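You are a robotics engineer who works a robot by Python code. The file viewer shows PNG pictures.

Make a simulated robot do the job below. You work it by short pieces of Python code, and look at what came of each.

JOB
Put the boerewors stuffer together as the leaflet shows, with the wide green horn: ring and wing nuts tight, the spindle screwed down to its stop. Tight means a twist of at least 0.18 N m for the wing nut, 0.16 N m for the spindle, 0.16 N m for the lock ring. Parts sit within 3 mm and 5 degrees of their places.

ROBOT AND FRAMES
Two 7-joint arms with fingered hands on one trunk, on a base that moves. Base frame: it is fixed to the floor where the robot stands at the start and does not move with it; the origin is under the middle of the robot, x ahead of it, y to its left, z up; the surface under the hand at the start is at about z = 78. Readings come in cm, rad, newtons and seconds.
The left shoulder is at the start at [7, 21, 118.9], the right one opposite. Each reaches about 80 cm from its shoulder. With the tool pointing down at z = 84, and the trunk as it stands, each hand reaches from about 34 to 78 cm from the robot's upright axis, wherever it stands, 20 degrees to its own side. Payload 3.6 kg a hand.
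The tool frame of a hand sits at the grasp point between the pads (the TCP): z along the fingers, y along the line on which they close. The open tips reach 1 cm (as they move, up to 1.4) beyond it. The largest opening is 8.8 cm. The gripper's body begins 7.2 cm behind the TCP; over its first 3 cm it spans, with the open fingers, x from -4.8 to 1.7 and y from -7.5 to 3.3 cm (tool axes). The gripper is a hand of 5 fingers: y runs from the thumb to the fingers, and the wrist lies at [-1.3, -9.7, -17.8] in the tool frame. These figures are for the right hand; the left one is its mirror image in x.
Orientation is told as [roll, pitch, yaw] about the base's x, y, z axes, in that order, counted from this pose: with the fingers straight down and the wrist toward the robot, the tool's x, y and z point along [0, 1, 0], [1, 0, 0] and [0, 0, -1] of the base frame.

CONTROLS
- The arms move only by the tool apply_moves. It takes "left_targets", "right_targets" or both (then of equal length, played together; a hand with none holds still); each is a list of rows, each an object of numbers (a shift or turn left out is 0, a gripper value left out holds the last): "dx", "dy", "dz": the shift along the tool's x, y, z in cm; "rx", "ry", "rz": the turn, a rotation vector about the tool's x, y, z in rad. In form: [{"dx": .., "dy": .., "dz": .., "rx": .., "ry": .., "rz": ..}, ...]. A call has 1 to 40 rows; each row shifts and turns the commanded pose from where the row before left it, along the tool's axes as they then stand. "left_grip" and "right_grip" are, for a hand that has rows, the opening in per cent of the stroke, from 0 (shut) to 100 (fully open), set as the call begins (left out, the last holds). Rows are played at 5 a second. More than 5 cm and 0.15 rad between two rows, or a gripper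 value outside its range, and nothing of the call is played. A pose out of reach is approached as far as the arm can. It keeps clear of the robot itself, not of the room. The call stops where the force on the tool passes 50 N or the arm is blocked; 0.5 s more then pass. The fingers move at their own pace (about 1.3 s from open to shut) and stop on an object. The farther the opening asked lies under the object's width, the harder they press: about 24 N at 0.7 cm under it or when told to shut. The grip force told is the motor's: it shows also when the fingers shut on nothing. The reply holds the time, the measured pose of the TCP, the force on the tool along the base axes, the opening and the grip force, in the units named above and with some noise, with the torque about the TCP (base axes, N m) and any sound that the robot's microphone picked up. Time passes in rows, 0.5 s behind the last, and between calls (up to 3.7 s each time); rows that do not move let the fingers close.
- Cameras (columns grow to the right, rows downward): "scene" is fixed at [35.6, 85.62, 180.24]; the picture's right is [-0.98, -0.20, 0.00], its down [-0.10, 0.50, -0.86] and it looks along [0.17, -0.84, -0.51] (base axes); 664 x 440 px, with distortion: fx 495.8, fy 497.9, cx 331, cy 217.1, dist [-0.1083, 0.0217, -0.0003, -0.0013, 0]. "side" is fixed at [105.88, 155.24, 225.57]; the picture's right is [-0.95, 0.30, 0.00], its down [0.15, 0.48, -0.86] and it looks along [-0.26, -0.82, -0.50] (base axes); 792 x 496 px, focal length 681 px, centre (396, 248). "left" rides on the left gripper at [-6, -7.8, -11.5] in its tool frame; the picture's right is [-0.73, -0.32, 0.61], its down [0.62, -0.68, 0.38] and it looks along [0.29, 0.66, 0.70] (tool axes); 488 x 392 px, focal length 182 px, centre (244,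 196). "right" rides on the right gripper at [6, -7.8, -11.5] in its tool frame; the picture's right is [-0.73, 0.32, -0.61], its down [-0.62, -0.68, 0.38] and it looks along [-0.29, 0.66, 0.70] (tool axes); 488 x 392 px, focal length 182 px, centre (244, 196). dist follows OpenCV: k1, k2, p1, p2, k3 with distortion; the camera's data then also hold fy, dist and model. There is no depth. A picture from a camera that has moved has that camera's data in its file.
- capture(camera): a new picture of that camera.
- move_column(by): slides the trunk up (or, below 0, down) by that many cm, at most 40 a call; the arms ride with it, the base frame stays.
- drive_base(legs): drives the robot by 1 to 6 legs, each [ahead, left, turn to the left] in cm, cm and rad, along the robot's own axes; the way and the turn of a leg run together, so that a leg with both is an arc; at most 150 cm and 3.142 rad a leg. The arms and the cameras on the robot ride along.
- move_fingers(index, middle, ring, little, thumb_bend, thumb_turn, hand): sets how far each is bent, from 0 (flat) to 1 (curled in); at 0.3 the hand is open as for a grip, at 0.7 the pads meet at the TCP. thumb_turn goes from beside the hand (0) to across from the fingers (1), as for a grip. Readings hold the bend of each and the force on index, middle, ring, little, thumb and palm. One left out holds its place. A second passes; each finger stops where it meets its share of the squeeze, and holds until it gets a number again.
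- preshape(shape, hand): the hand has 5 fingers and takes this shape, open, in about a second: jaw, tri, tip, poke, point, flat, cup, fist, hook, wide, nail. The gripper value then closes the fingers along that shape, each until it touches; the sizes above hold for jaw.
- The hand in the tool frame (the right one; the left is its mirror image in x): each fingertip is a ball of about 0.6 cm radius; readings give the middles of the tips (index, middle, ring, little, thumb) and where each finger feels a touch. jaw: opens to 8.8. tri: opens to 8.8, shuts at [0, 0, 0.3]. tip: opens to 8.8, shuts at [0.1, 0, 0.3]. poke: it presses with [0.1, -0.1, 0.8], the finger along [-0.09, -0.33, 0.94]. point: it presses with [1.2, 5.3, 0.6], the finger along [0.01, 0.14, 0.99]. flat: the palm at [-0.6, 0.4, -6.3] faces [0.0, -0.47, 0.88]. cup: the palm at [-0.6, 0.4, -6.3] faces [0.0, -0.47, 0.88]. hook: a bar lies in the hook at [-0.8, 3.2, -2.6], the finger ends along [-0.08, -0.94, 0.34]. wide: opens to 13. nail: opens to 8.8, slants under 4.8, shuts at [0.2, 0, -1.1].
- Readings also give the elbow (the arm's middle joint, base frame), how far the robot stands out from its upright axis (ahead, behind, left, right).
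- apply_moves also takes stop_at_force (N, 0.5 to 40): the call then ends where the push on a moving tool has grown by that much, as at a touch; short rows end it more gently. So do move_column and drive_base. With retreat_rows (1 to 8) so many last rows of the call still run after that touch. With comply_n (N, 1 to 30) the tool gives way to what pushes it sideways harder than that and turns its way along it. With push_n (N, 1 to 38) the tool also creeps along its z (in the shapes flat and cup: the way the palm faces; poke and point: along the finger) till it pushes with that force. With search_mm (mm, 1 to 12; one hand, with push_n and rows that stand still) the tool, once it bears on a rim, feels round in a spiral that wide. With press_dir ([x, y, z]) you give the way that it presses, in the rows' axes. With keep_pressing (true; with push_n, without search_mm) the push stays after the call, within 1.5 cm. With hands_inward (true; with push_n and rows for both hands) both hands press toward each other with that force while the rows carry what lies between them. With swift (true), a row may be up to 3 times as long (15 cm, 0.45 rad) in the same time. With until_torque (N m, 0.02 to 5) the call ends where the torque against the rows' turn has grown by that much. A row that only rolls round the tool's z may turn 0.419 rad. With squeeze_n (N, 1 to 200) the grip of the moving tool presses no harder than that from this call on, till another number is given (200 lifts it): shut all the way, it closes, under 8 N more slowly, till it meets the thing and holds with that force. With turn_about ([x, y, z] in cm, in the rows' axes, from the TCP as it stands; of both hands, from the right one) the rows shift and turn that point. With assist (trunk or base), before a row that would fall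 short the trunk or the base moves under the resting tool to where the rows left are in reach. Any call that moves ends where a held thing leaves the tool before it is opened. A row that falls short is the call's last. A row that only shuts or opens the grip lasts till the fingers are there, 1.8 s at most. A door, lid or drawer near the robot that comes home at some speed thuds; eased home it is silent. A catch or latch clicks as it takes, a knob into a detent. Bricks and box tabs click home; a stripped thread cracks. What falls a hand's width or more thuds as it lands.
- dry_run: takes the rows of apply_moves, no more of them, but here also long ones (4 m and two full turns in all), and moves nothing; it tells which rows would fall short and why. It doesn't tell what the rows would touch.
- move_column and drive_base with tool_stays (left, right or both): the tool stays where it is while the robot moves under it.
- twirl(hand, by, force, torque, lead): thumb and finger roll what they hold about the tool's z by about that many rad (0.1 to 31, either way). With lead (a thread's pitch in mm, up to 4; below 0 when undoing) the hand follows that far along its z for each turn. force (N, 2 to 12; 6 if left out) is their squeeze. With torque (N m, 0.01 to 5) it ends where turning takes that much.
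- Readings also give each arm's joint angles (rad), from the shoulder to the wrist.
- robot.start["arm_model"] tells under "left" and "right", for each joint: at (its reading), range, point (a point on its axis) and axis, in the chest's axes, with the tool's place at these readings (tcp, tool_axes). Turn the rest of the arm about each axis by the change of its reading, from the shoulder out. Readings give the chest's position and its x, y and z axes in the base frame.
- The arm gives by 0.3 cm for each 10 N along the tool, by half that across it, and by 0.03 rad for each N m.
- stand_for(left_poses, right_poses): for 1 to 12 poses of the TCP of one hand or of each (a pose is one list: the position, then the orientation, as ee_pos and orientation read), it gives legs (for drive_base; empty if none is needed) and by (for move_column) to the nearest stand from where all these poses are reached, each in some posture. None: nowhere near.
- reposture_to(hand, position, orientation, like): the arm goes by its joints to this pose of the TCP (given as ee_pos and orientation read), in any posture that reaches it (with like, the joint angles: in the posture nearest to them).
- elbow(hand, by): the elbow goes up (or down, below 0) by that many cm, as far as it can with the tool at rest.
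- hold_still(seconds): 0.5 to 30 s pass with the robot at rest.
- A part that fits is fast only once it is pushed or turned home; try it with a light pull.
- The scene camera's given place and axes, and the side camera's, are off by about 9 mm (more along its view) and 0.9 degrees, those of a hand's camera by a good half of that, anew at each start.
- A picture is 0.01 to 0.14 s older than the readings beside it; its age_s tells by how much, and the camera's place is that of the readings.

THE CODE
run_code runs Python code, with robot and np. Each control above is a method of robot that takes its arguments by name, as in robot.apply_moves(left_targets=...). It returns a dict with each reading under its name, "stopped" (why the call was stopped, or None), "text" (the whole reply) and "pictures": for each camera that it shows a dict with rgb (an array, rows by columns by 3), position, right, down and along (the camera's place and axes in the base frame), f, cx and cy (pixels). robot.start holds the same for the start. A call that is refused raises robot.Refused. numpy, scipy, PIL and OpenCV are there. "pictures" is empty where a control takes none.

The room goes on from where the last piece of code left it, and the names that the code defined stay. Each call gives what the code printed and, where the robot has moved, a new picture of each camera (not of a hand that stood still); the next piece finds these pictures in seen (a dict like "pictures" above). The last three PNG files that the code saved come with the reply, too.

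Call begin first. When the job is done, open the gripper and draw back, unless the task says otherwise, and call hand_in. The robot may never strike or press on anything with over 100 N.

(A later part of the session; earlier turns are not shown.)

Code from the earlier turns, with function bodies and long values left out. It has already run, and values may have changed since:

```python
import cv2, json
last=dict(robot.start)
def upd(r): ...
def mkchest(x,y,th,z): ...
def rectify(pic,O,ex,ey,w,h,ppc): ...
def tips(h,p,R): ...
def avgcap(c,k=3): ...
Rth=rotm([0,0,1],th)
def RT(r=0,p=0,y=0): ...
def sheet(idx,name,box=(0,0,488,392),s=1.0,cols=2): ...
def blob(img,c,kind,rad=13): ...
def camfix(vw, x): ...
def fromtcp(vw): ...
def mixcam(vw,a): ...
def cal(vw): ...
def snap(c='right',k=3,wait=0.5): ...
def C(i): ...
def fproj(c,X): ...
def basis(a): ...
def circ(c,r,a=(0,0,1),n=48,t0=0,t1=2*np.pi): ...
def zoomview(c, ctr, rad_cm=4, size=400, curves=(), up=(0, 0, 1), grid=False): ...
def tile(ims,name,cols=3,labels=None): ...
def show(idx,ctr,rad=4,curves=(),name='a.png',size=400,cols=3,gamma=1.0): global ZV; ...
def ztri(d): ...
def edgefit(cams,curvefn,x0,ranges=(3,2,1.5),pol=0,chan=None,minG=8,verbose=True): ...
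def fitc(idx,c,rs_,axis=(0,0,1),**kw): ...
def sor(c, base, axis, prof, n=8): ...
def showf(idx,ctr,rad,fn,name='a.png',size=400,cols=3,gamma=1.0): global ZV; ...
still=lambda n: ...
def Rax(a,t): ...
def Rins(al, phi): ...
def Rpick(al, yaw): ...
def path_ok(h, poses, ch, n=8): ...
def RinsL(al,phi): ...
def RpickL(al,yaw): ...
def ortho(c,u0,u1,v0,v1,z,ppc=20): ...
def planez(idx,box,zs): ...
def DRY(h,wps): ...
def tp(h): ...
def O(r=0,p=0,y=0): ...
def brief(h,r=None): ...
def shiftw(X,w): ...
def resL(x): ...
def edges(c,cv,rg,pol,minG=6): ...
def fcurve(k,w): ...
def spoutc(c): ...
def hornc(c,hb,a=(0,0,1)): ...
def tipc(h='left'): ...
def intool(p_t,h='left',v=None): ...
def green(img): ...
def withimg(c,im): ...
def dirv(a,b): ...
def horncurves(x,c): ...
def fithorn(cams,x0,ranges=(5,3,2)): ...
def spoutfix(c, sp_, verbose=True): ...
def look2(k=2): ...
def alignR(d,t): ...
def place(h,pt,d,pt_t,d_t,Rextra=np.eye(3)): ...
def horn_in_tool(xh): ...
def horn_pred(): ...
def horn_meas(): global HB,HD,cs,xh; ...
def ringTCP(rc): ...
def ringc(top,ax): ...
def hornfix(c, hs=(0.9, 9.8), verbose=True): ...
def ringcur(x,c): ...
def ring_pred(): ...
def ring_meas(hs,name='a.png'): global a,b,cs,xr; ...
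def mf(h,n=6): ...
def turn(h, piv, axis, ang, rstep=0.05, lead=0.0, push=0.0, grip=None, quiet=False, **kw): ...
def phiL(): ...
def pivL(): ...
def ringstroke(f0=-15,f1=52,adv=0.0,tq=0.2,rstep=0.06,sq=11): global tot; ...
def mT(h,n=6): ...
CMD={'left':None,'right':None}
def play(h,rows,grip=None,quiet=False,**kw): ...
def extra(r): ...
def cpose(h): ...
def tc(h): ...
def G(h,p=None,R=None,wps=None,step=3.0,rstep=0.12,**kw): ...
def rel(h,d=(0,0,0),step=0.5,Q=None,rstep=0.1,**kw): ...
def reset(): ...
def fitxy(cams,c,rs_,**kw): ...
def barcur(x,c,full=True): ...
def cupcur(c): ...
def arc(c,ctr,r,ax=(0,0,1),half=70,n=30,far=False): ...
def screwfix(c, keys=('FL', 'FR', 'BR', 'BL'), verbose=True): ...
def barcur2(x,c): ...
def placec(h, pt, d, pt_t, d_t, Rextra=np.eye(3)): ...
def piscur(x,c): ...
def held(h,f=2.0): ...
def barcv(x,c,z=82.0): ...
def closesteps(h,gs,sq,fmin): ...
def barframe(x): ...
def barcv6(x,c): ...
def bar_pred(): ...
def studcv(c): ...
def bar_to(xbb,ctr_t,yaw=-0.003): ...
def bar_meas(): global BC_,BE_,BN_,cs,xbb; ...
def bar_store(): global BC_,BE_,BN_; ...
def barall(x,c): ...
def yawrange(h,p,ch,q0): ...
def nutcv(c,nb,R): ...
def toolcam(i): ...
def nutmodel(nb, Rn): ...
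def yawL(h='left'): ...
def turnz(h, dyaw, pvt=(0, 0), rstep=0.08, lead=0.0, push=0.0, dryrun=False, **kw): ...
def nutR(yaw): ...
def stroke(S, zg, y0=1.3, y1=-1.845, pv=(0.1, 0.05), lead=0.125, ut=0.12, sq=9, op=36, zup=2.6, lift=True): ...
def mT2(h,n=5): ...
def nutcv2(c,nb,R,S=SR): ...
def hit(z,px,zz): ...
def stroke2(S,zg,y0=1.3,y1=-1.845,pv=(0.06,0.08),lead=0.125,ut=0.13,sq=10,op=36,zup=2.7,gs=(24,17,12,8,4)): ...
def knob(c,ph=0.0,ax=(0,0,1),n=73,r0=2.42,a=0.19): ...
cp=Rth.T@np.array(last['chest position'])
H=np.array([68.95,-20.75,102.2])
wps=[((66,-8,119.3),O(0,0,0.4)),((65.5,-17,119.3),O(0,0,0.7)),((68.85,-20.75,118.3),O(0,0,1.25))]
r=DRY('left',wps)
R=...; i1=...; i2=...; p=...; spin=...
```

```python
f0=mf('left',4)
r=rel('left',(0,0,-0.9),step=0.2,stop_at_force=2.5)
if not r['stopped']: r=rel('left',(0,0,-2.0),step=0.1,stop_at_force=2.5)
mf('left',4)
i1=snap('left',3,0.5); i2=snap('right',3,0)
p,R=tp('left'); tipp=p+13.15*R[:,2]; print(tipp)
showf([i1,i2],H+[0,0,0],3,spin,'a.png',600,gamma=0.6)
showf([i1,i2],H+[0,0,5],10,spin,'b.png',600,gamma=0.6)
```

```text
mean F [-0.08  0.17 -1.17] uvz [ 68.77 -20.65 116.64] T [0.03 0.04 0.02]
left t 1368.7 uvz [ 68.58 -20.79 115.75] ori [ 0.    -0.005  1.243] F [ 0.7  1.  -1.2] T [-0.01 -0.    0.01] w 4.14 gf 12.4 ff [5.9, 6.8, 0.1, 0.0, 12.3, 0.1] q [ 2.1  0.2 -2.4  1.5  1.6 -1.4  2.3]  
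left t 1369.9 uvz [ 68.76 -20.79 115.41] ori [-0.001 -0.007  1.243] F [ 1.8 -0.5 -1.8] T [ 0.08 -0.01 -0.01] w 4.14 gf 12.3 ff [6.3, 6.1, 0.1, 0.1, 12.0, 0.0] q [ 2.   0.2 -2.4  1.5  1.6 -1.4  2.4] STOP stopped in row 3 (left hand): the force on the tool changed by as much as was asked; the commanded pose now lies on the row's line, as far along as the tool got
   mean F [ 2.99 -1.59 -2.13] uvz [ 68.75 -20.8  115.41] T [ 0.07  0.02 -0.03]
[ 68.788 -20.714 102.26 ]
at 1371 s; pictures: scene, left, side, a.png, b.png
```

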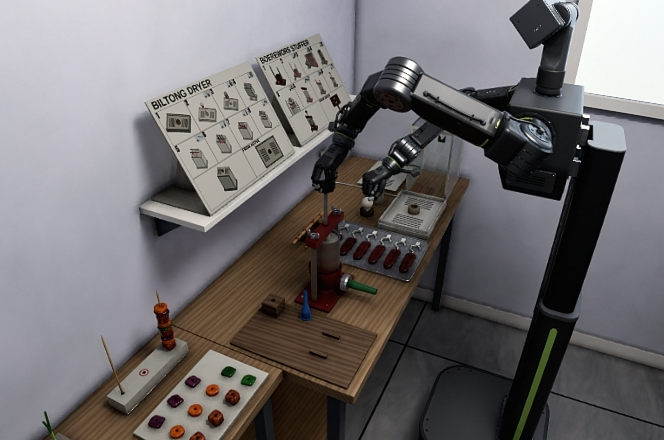

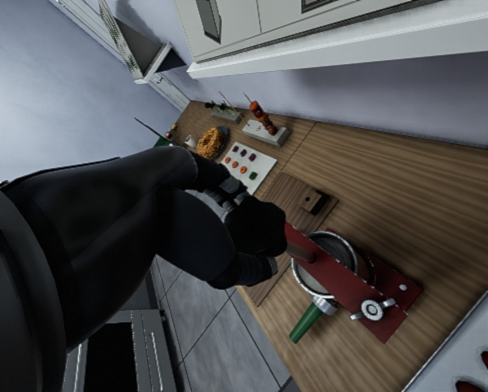

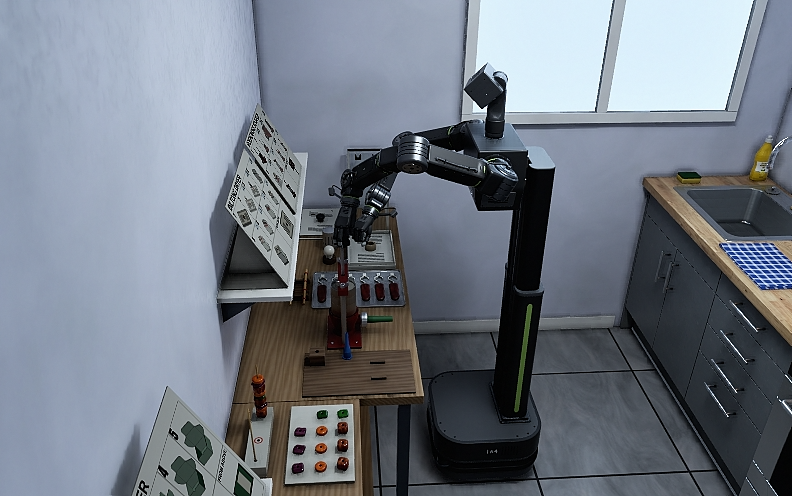

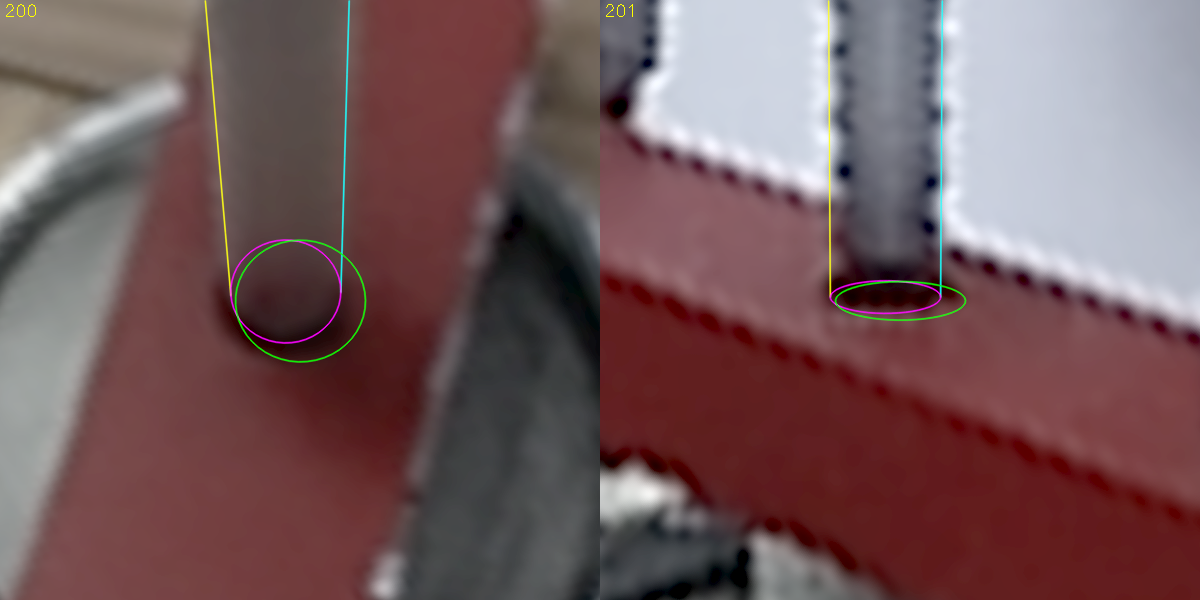

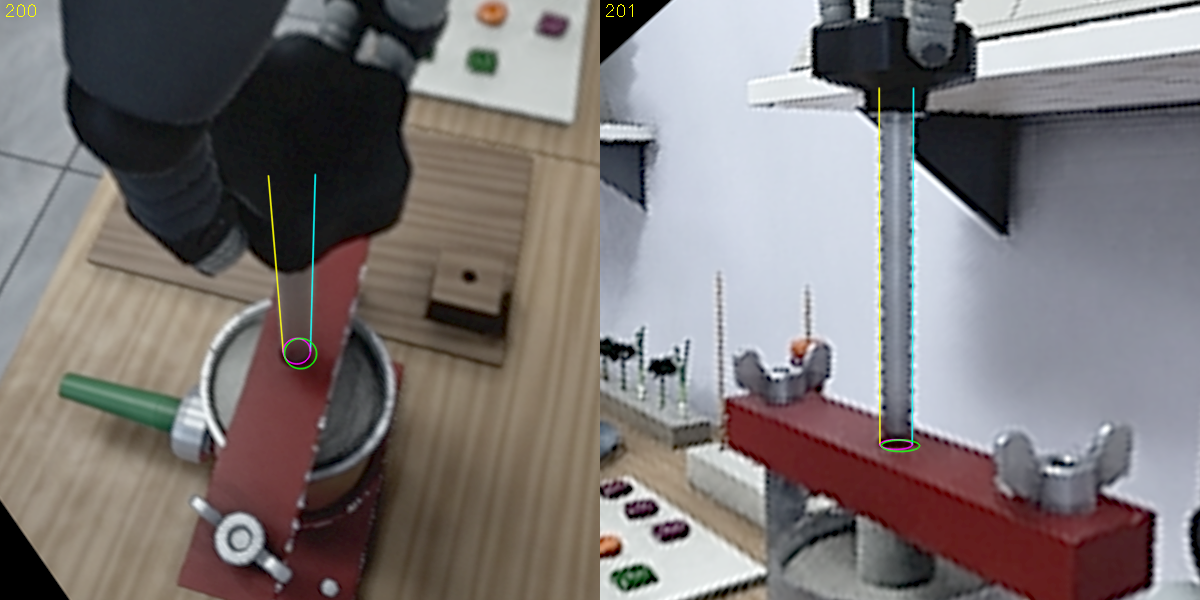

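```python
rel('left',(0.08,-0.04,-0.06),quiet=True); f=mf('left',4)
turnz('left',-3.0,(0.05,0.0),rstep=0.15,dryrun=True)
for k in range(4):
    r=turnz('left',-0.5,(0.05,0.0),rstep=0.07,lead=0.5,until_torque=0.15,quiet=True)
    print('got',round(r['got'],3),last['left_finger forces'],end=' '); f=mf('left',4)
    if r['stopped'] or np.linalg.norm(f)>12: break
i1=snap('left',3,0.5); i2=snap('right',3,0)
p,R=tp('left'); tipp=p+13.15*R[:,2]; print(tipp)
showf([201,i2],H+[0,0,5],10,spin,'b.png',600,gamma=0.6)
```

```text
mean F [ 1.49 -1.7  -1.26] uvz [ 68.77 -20.78 115.42] T [ 0.03 -0.02  0.07]
['every row is in reach']
got -0.498 [7.5, 8.4, 0.1, 0.0, 13.6, 0.0]    mean F [ 1.42 -0.18 -3.82] uvz [ 68.75 -20.84 115.57] T [ 0.03 -0.03  0.05]
got -0.496 [7.3, 7.6, 0.0, 0.0, 14.1, 0.1]    mean F [-0.85 -1.36 -3.46] uvz [ 68.66 -20.7  115.49] T [ 0.   -0.05  0.08]
got -0.504 [5.8, 5.7, 0.1, 0.1, 11.5, 0.0]    mean F [-0.82 -1.66 -3.95] uvz [ 68.66 -20.7  115.46] T [ 0.01 -0.06  0.  ]
got -0.496 [7.0, 7.8, 0.0, 0.1, 13.5, 0.0]    mean F [ 0.68  0.42 -5.65] uvz [ 68.65 -20.66 115.46] T [-0.   -0.03  0.04]
[ 68.69  -20.663 102.31 ]
at 1386 s; pictures: scene, left, side, b.png
```

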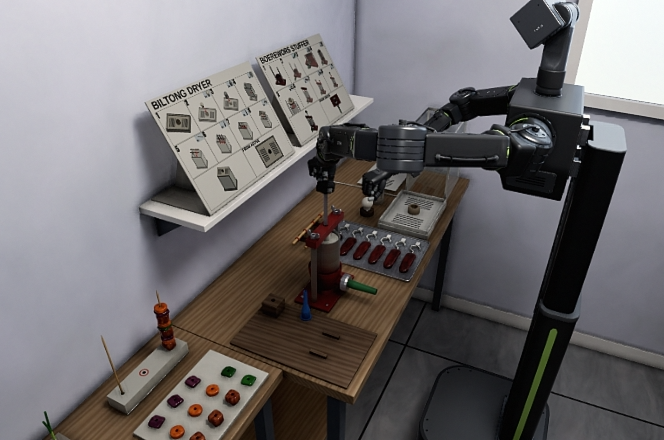

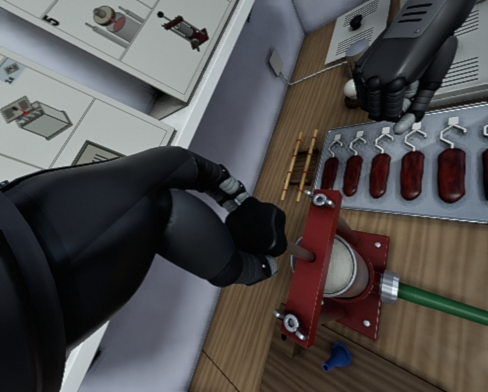

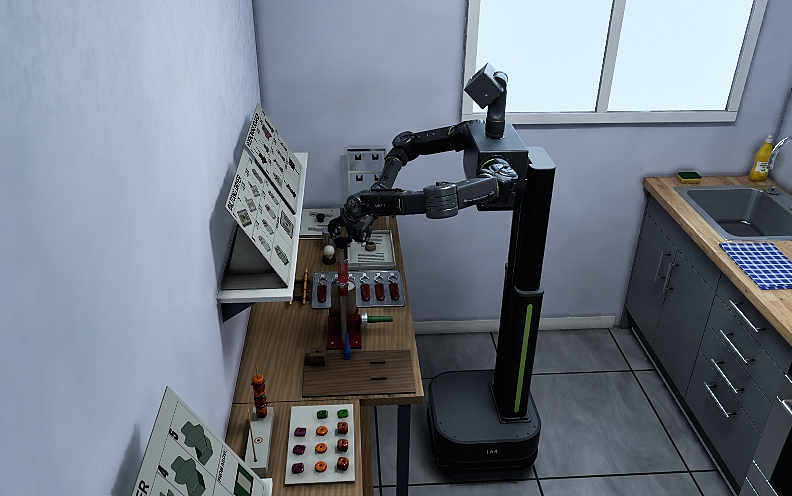

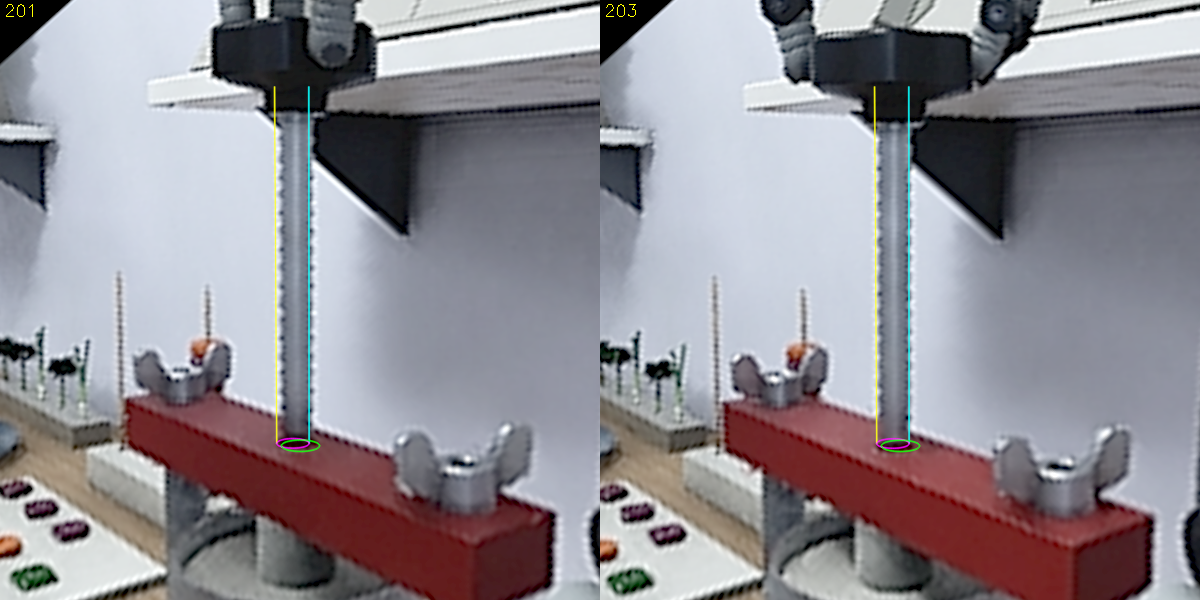

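```python
rel('left',(0,0,-0.2),quiet=True); f=mf('left',4)
r=turnz('left',-1.0,(0.05,0.0),rstep=0.08,lead=0.8,until_torque=0.15,quiet=True)
print('got',round(r['got'],3),last['left_finger forces'],end=' '); f=mf('left',4)
ysp=yawL('left'); print(ysp)
play('left',still(3),grip=50,squeeze_n=15,quiet=True); mf('left',3)
play('left',still(4),grip=76)
i1=snap('left',3,0.5); i2=snap('right',3,0)
p,R=tp('left'); tipp=p+13.15*R[:,2]; print(tipp)
showf([201,i2],H+[0,0,6],10,spin,'b.png',600,gamma=0.6)
Kc=np.array([H[0],H[1],p[2]+0.4])
showf([i1],Kc,5,lambda c:[knob(Kc,ysp-np.pi/6),knob(Kc-[0,0,1.5],ysp-np.pi/6)]+tipc(),'a.png',600,gamma=0.5)
```

```text
mean F [2.23 0.21 1.74] uvz [ 68.63 -20.77 115.3 ] T [-0.01 -0.05  0.02]
got -1.004 [6.4, 7.5, 0.0, 0.0, 15.4, 0.0]    mean F [3.63 1.29 2.59] uvz [ 68.55 -20.73 115.2 ] T [-0.03  0.01  0.06]
-1.7550000000000003
   mean F [ 0.41  0.77 -0.17] uvz [ 68.71 -20.73 115.3 ] T [-0.02 -0.04 -0.01]
left t 1397.8 uvz [ 68.69 -20.79 115.33] ori [-0.001 -0.003 -1.75 ] F [1.  0.1 0.3] T [-0.03 -0.03  0.02] w 6.96 gf 0.0 ff [0.0, 0.0, 0.0, 0.0, 0.1, 0.0] q [ 1.6  0.7 -1.7  1.1  2.3 -1.3 -1.4]  
[ 68.675 -20.79  102.18 ]
at 1398 s; pictures: scene, left, side, b.png, a.png
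```

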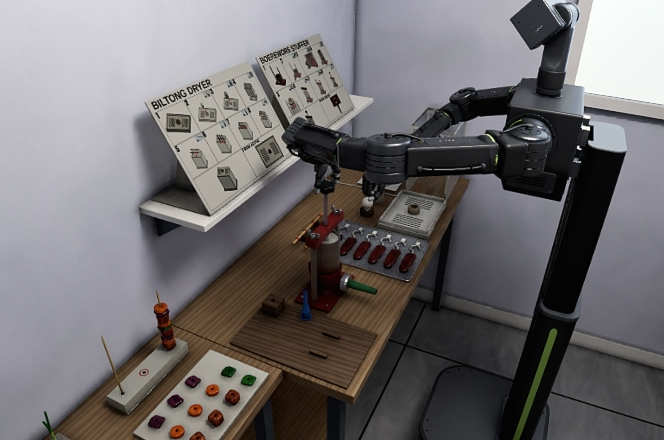

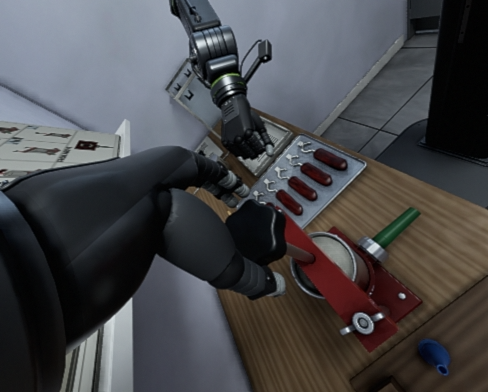

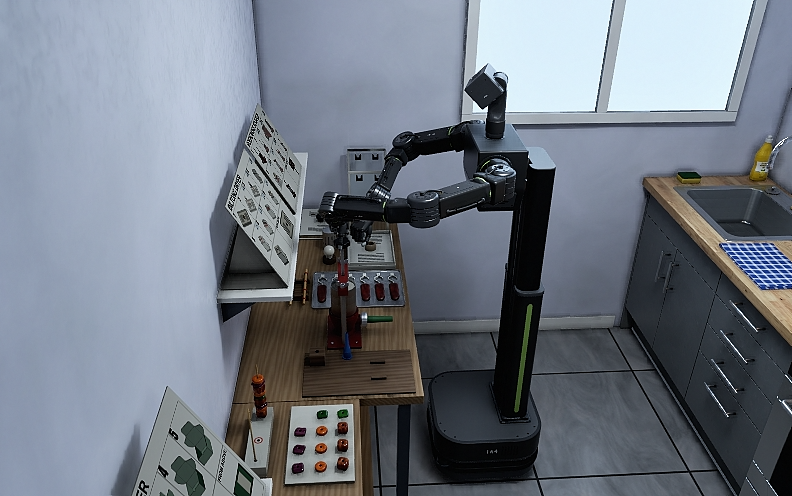

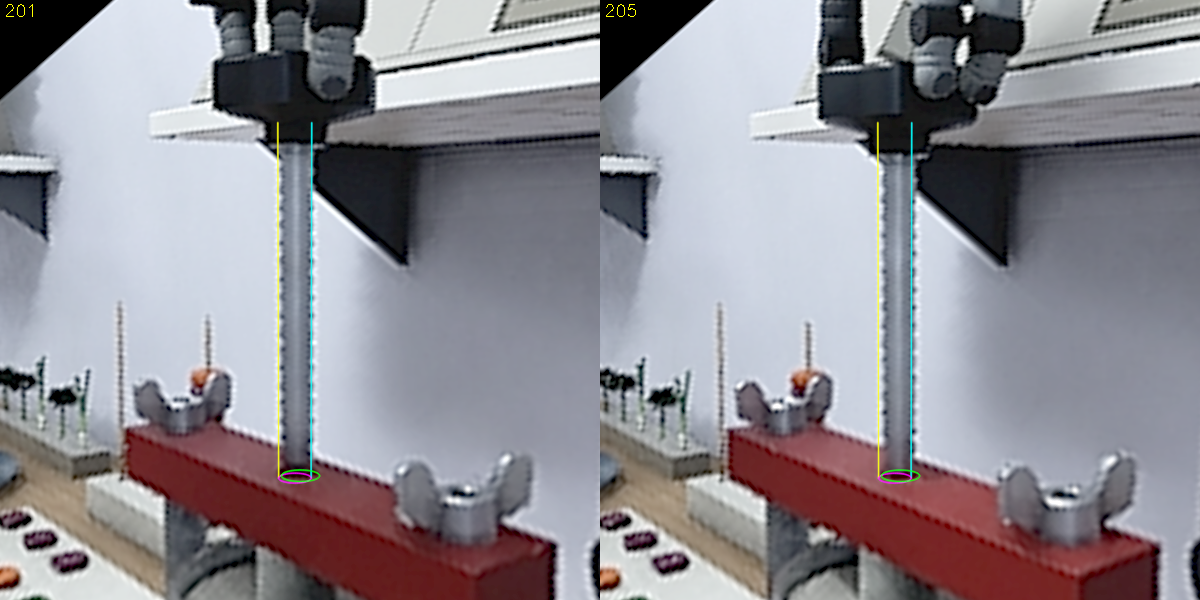

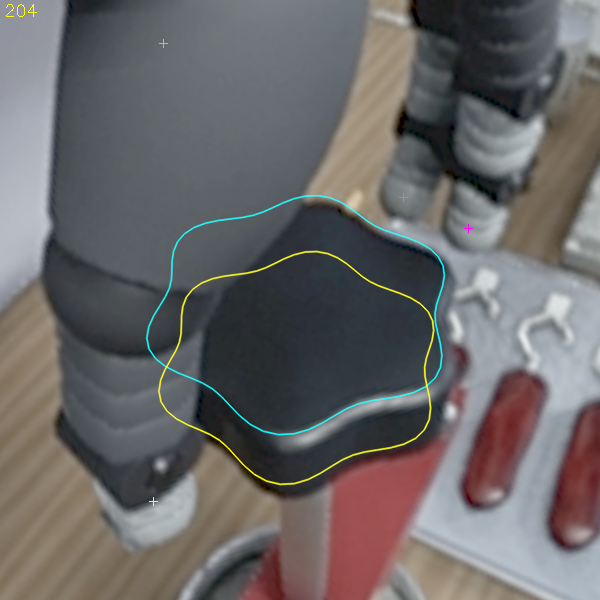

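```python
def hubz(i,lo=104,hi=116):
    c=C(i); d=c['position']-H; d[2]=0; d/=np.linalg.norm(d); e=np.cross([0,0,1],d)
    zs=np.arange(lo,hi,0.02); pr=0
    for o in (-0.15,0,0.15):
        P=np.array([H[0]-0.05,H[1],0])+0.5*d+o*e+np.c_[0*zs,0*zs,zs]; q=fproj(c,P)
        pr=pr+cv2.remap(c['rgb'].astype('f4'),q[:,0].astype('f4')[None],q[:,1].astype('f4')[None],cv2.INTER_LINEAR)[0].mean(1)/3
    ref=np.median(pr[:60]); k=np.argmax(pr<0.5*ref+8); return zs[k]
print([round(hubz(i),2) for i in (199,201,203,205)])
def sstroke(zg,y0=1.34,y1=-1.8,S=(68.80,-20.76),pv=(0.03,0.0),lead=0.7,ut=0.13,sq=12,op=76):
    h='left'
    if abs(y0-yawL(h))>0.03:
        r=turnz(h,y0-yawL(h),pv,rstep=0.18,grip=op,quiet=True)
        if r['stopped'] or 'out of reach' in r['text']: return 'swing'
    CMD[h]=None
    r=G(h,(S[0],S[1],zg),O(0,0,y0),step=0.4,quiet=True)
    for g in (60,54,50,46):
        play(h,still(3),grip=g,squeeze_n=sq,quiet=True)
        if last[h+'_finger forces'][4]>7: break
    print('grip',last[h+'_grip_width'],last[h+'_finger forces'],end=' '); mf(h,3)
    r=turnz(h,y1-y0,pv,rstep=0.09,lead=lead,until_torque=ut,quiet=True)
    print('got',round(r['got'],3),last[h+'_grip_width'],last[h+'_finger forces'],end=' '); mf(h,3)
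    if r['stopped'] or 'out of reach' in r['text']: return 'torque'
    play(h,still(4),grip=op,quiet=True)
    return None
hz=hubz(205); DZ=116.62-hubz(199); print(DZ)
for k in range(2):
    res=sstroke(hz+DZ); i2=snap('right',3,0.5); hz=hubz(i2); print('stroke',k,res,'hub z',round(hz,2))
    if res: break
i1=snap('left',3,0)
p,R=tp('left')
showf([205,i2],H+[0,0,5],10,lambda c:[],'b.png',600,gamma=0.6)
```

```text
[np.float64(114.36), np.float64(113.26), np.float64(112.94), np.float64(112.96)]
2.2600000000020657
grip 4.34 [4.9, 6.1, 0.0, 0.0, 11.0, 0.0]    mean F [-0.24 -0.21  0.3 ] uvz [ 68.88 -20.85 115.26] T [ 0.04  0.02 -0.03]
got -3.144 4.38 [4.8, 5.7, 0.0, 0.0, 10.7, 0.0]    mean F [-1.3   0.51  2.25] uvz [ 68.7  -20.77 114.82] T [-0.02  0.01  0.04]
stroke 0 None hub z 112.68
grip 4.33 [5.1, 6.0, 0.0, 0.0, 10.8, 0.0]    mean F [-0.22 -0.08  0.19] uvz [ 68.99 -20.86 114.92] T [-0.01  0.02  0.01]
got -3.145 4.35 [6.8, 6.8, 0.0, 0.1, 9.6, 0.1]    mean F [-4.33 -1.69 -0.02] uvz [ 68.84 -20.68 114.6 ] T [-0.04  0.02  0.04]
stroke 1 None hub z 112.06
at 1442 s; pictures: scene, left, side, b.png
```

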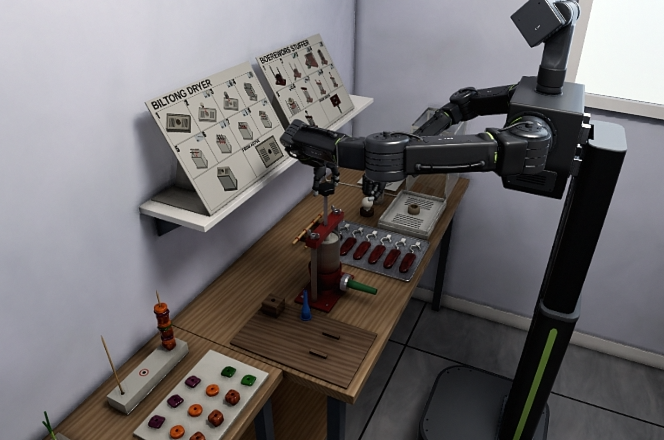

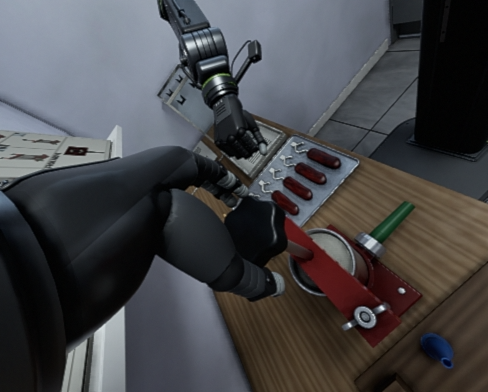

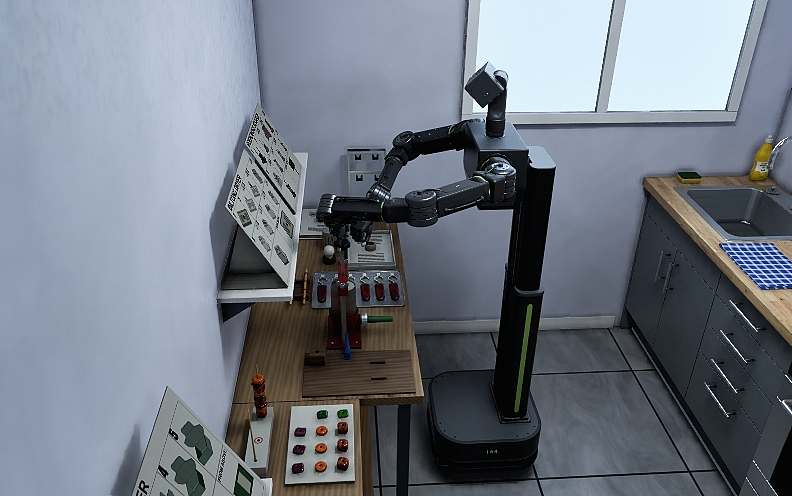

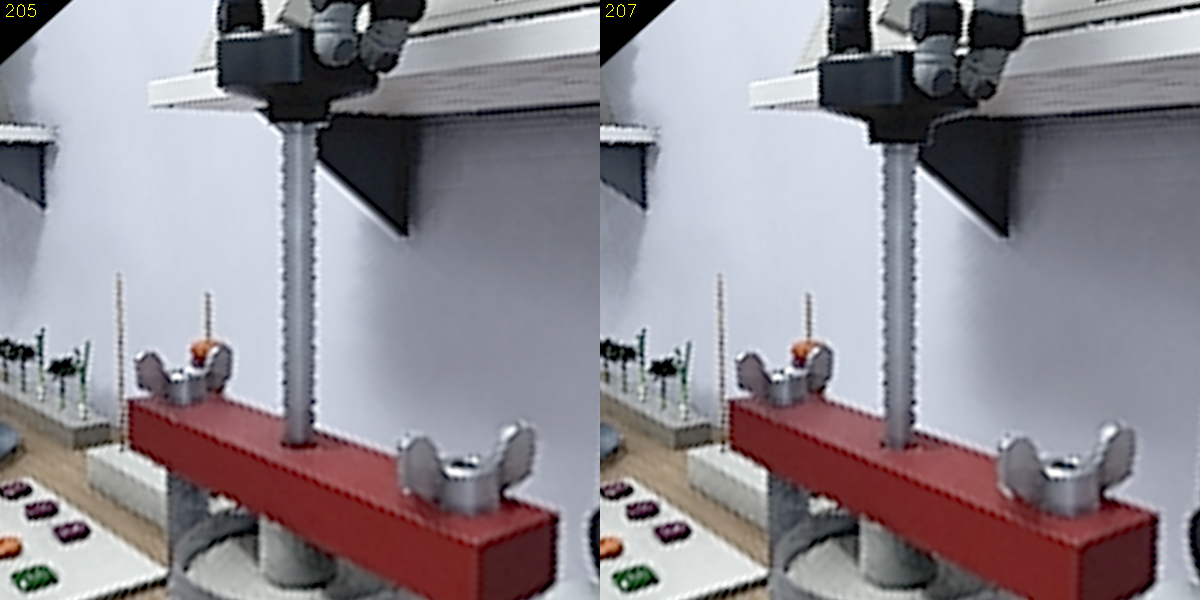

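```python
hz=112.17
for k in range(4):
    res=sstroke(hz+DZ,lead=0.75); i2=snap('right',3,0.5); m=hubz(i2); 
    hz=0.6*(hz-0.38)+0.4*m if not res else m
    print('stroke',k,res,'hub z',round(m,2),round(hz,2))
    if res: break
i1=snap('left',3,0)
showf([205,i2],H+[0,0,3],10,lambda c:[],'b.png',600,gamma=0.6)
```

```text
grip 4.32 [5.7, 5.7, 0.0, 0.0, 11.0, 0.0]    mean F [0.09 0.25 0.36] uvz [ 68.71 -20.78 114.36] T [ 0.01 -0.02  0.04]
got -3.141 4.32 [6.0, 6.3, 0.1, 0.1, 10.4, 0.0]    mean F [-0.2  -0.81  0.97] uvz [ 68.65 -20.81 114.11] T [-0.05  0.04  0.02]
stroke 0 None hub z 111.72 111.76
grip 4.36 [5.6, 5.8, 0.0, 0.1, 11.4, 0.1]    mean F [ 0.11 -0.15 -0.13] uvz [ 68.82 -20.68 114.09] T [-0.04 -0.05 -0.03]
got -3.139 4.34 [5.1, 5.6, 0.0, 0.0, 10.9, 0.0]    mean F [0.57 0.46 2.59] uvz [ 68.78 -20.8  113.87] T [-0.03  0.01  0.  ]
stroke 1 None hub z 111.66 111.49
grip 4.39 [5.7, 5.6, 0.0, 0.1, 10.5, 0.1]    mean F [0.   0.85 0.2 ] uvz [ 68.73 -20.7  113.76] T [0.01 0.   0.01]
got -3.137 4.35 [5.4, 6.0, 0.0, 0.1, 10.7, 0.1]    mean F [ 1.74 -0.32  2.86] uvz [ 68.73 -20.76 113.54] T [-0.02 -0.01  0.01]
stroke 2 None hub z 111.08 111.1
grip 4.35 [5.3, 5.7, 0.0, 0.1, 12.6, 0.0]    mean F [-1.08 -1.53 -0.53] uvz [ 68.69 -20.59 113.3 ] T [-0.01 -0.02 -0.01]
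got -3.137 4.37 [6.9, 8.1, 0.1, 0.0, 10.1, 0.0]    mean F [ 2.94 -4.45  2.  ] uvz [ 68.73 -20.55 112.94] T [-0.12  0.02  0.04]
stroke 3 None hub z 111.08 110.86
at 1531 s; pictures: scene, left, side, b.png
```

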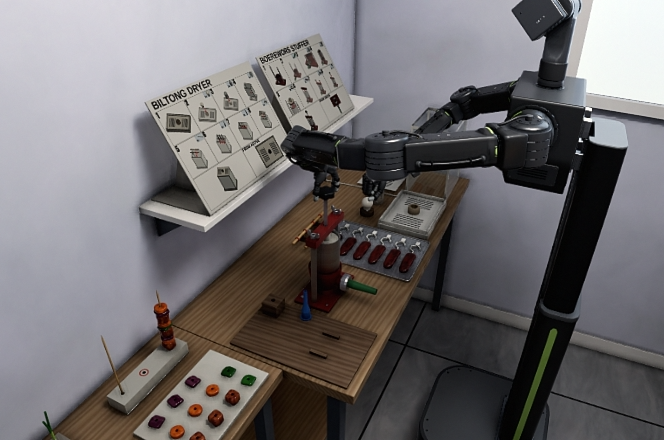

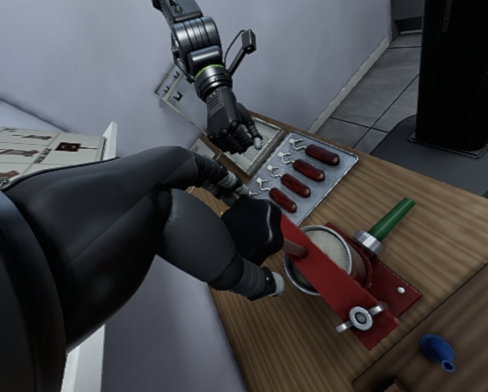

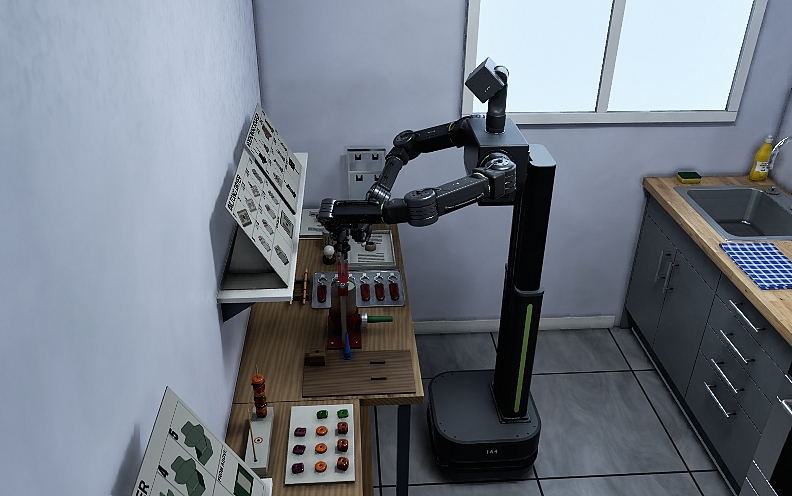

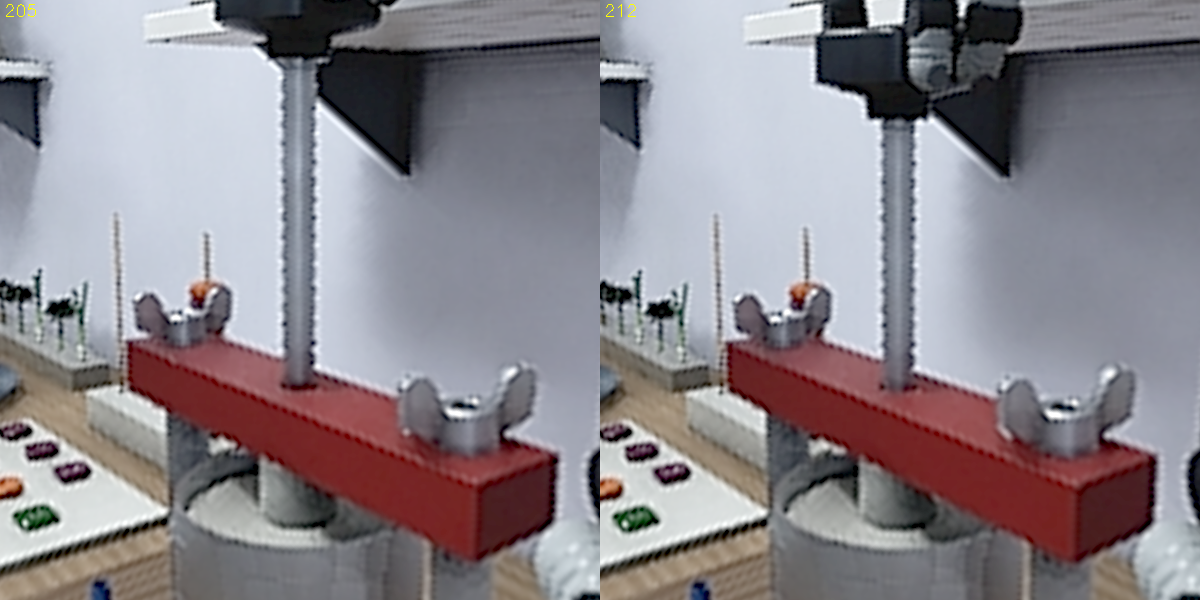

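```python
hz=111.08
for k in range(2):
    res=sstroke(hz+DZ,lead=0.6,S=(68.78,-20.76)); i2=snap('right',3,0.5); m=hubz(i2); 
    hz=hz-0.3 if not res else m
    print('stroke',k,res,'hub z',round(m,2),round(hz,2))
    if res: break
i1=snap('left',3,0)
showf([212,i2],H+[0,0,3],10,lambda c:[],'b.png',600,gamma=0.6)
```

```text
grip 4.31 [4.9, 6.0, 0.0, 0.1, 11.0, 0.0]    mean F [-0.13 -0.13 -0.07] uvz [ 68.82 -20.69 113.35] T [-0.02  0.01  0.02]
got -3.136 4.3 [6.2, 7.2, 0.0, 0.0, 9.5, 0.0]    mean F [-2.17 -2.    2.2 ] uvz [ 68.85 -20.76 113.02] T [-0.03  0.    0.01]
stroke 0 None hub z 110.6 110.78
grip 4.35 [5.3, 5.2, 0.1, 0.0, 11.0, 0.0]    mean F [-0.02 -0.6  -0.18] uvz [ 68.68 -20.71 113.09] T [-0.04  0.03 -0.01]
left t 1571.5 uvz [ 68.75 -20.72 112.82] ori [ 0.004 -0.004 -1.756] F [ 1.4 -1.8  0.1] T [-0.   -0.03  0.09] w 4.35 gf 10.4 ff [5.8, 6.8, 0.0, 0.0, 10.3, 0.0] q [ 1.5  0.6 -1.7  1.1  2.3 -1.2 -1.5] STOP stopped in row 35 (left hand): the torque grew by the amount asked; the commanded pose is now the measured one
got -3.094 4.35 [5.8, 6.8, 0.0, 0.0, 10.3, 0.0]    mean F [ 0.83 -1.36  0.09] uvz [ 68.75 -20.76 112.82] T [-0.02  0.01  0.09]
stroke 1 torque hub z 110.62 110.62
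at 1573 s; pictures: scene, left, side, b.png
```

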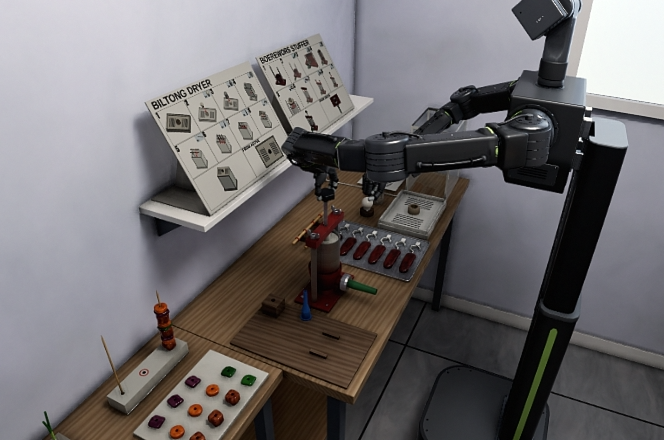

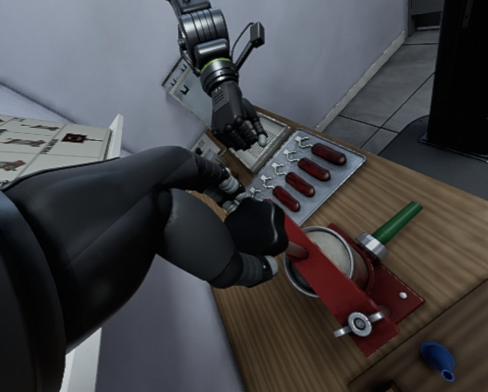

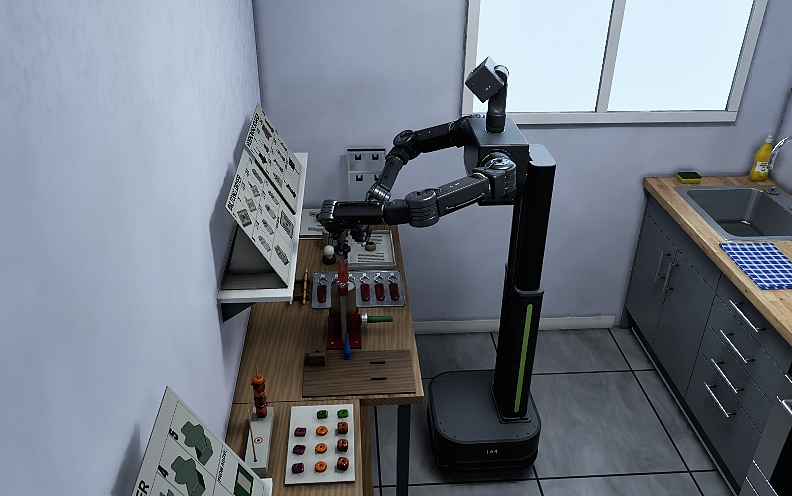

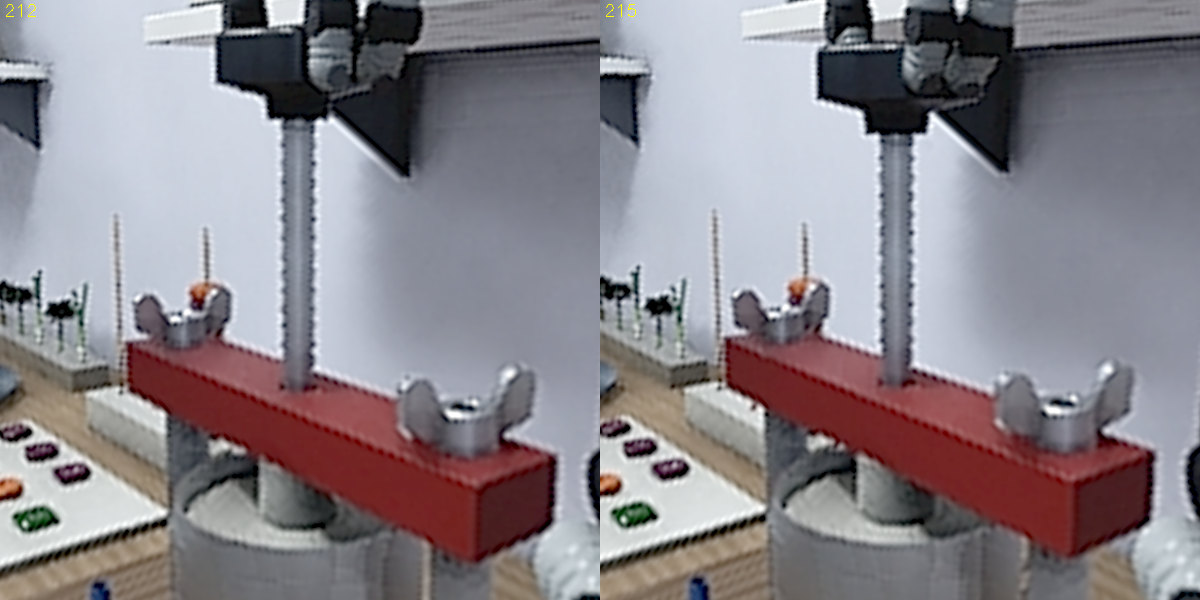

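```python
h='left'; mT2(h,5); y=yawL(h)
play(h,still(4),grip=76,quiet=True)
r=turnz(h,2*np.pi/3,(0.03,0),rstep=0.18,quiet=True)
CMD[h]=None
G(h,(68.74,-20.76,112.8),O(0,0,y+2*np.pi/3),step=0.4)
mT2(h,4)
closesteps(h,(60,54,50,46,42),18,12)
mT2(h,4)
for k in range(14):
    r=turnz(h,-0.05,(0.03,0.0),rstep=0.025,lead=0.6,quiet=True); extra(r)
    T,F=mT2(h,4)
    if T[2]>0.2 or r['stopped'] or np.linalg.norm(F)>15: break
i1=snap('left',3,0); i2=snap('right',3,0)
showf([215,i2],H+[0,0,3],10,lambda c:[],'b.png',600,gamma=0.6)
```

```text
yaw -1.748 T [-0.004 -0.019  0.158] sd 0.01 F [ 0.3 -0.9 -0.3] w 4.3 [4.9, 5.9, 0.0, 0.1, 9.1, 0.0]
left t 1580.6 uvz [ 68.7  -20.64 112.85] ori [-0.005  0.001  0.34 ] F [ 0.   0.  -0.6] T [ 0.01  0.04 -0.04] w 6.81 gf 0.1 ff [0.0, 0.1, 0.0, 0.1, 0.1, 0.0] q [ 1.7  0.7 -2.   1.8  0.9 -1.2  1.7]  
yaw 0.340 T [0.001 0.018 0.002] sd 0.042 F [ 0.5 -0.1  0.2] w 6.81 [0.0, 0.0, 0.0, 0.1, 0.1, 0.1]
60 w 5.38 gf 0.0 [0.1, 0.1, 0.0, 0.0, 0.0, 0.0] None
54 w 4.79 gf 1.6 [1.0, 0.7, 0.0, 0.0, 1.1, 0.0] [[-0.75, 2.51, 0.4], [0.68, 2.39, 0.43], None, None, [-0.11, -2.53, 0.25]]
50 w 4.53 gf 5.0 [2.4, 2.5, 0.0, 0.0, 4.3, 0.0] [[-0.59, 2.56, 0.44], [0.7, 2.35, 0.42], None, None, [-0.12, -2.45, 0.28]]
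46 w 4.34 gf 8.7 [4.8, 4.1, 0.0, 0.0, 8.3, 0.0] [[-0.69, 2.46, 0.42], [0.59, 2.4, 0.34], None, None, [-0.07, -2.42, 0.28]]
42 w 4.1 gf 13.1 [7.1, 6.9, 0.1, 0.0, 13.0, 0.0] [[-0.72, 2.53, 0.4], [0.62, 2.41, 0.27], None, None, [-0.11, -2.53, 0.31]]
yaw 0.340 T [-0.001 -0.018 -0.038] sd 0.015 F [-0.2  2.   0.8] w 4.11 [7.6, 7.4, 0.1, 0.1, 14.0, 0.0]
yaw 0.300 T [-0.005  0.009  0.1  ] sd 0.019 F [0.4 2.4 1.7] w 4.11 [8.4, 8.1, 0.0, 0.0, 14.7, 0.1]
yaw 0.250 T [ 0.014 -0.015  0.242] sd 0.015 F [2.  2.3 0.2] w 4.14 [8.1, 9.2, 0.0, 0.1, 13.9, 0.0]
at 1598 s; pictures: scene, left, side, b.png
```

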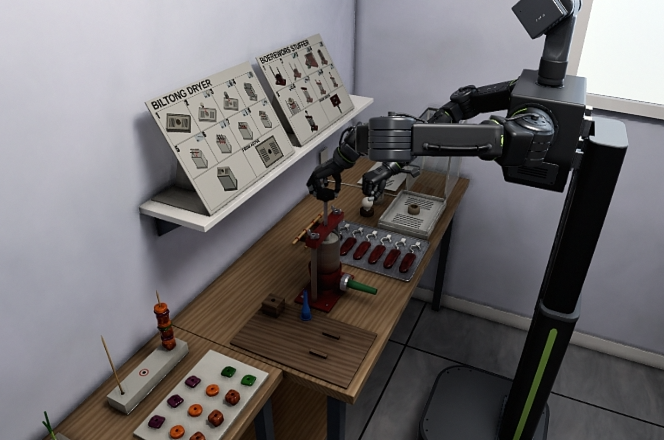

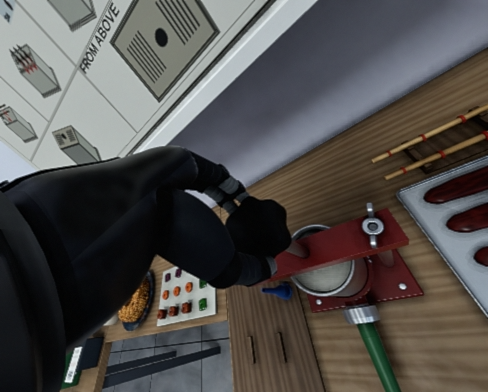

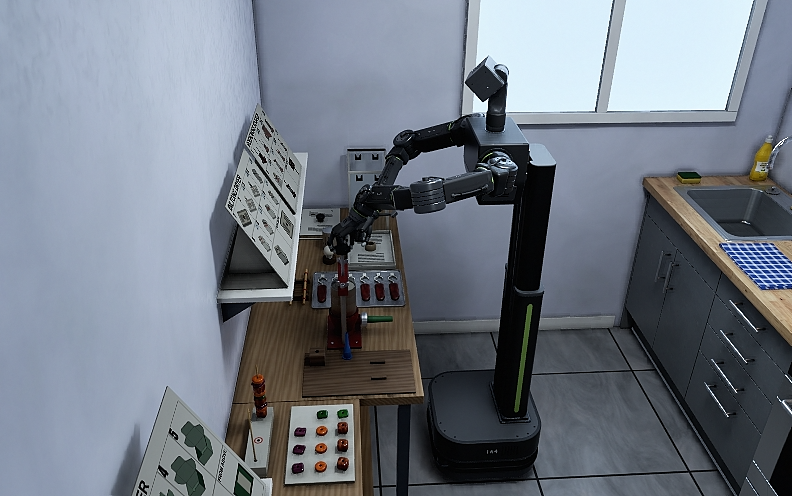

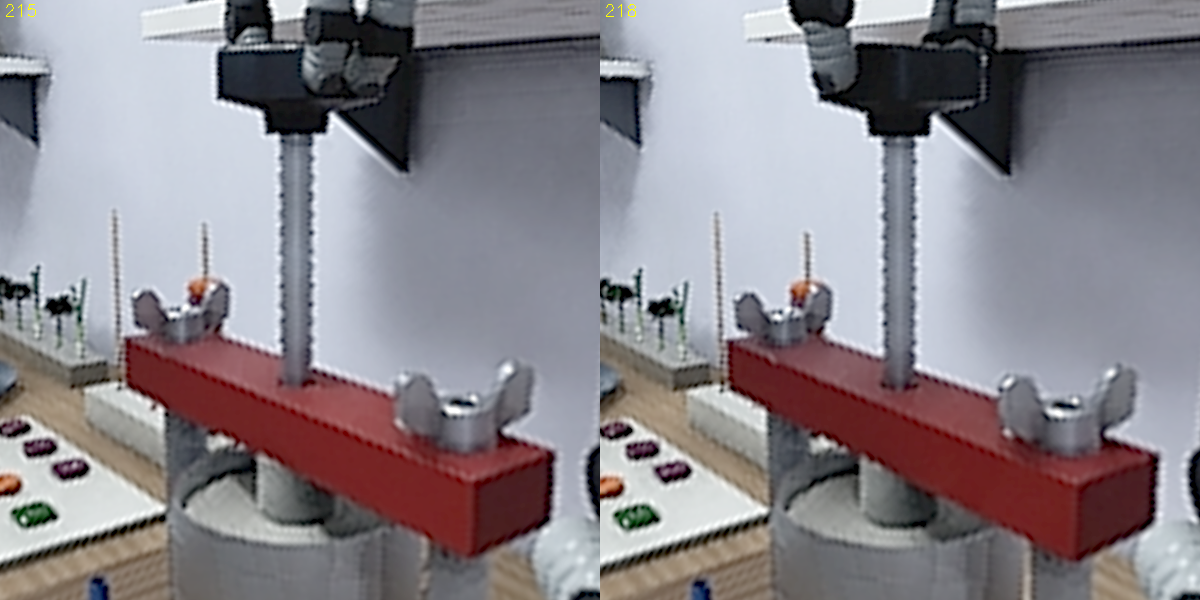

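```python
T,F=mT2(h,5)
for k in range(4):
    if T[2]>0.265: break
    r=turnz(h,-0.015,(0.03,0.0),rstep=0.015,quiet=True); extra(r)
    T,F=mT2(h,6)
```

```text
yaw 0.250 T [-0.011 -0.015  0.238] sd 0.02 F [2.5 1.8 0.5] w 4.14 [8.1, 9.3, 0.0, 0.0, 13.9, 0.0]
yaw 0.239 T [ 0.015 -0.014  0.237] sd 0.02 F [2.  2.2 1.8] w 4.14 [7.8, 9.0, 0.1, 0.1, 13.8, 0.1]
yaw 0.221 T [ 0.008 -0.003  0.232] sd 0.029 F [-0.1  0.8  2.2] w 4.14 [8.4, 7.5, 0.1, 0.1, 15.1, 0.0]
yaw 0.205 T [ 0.013 -0.005  0.247] sd 0.022 F [1.7 1.9 2.6] w 4.13 [8.8, 7.6, 0.1, 0.1, 14.0, 0.0]
yaw 0.197 T [ 0.008 -0.019  0.245] sd 0.02 F [1.9 1.2 2.2] w 4.13 [8.5, 8.3, 0.1, 0.0, 13.8, 0.0]
at 1615 s; pictures: scene, left, side
```

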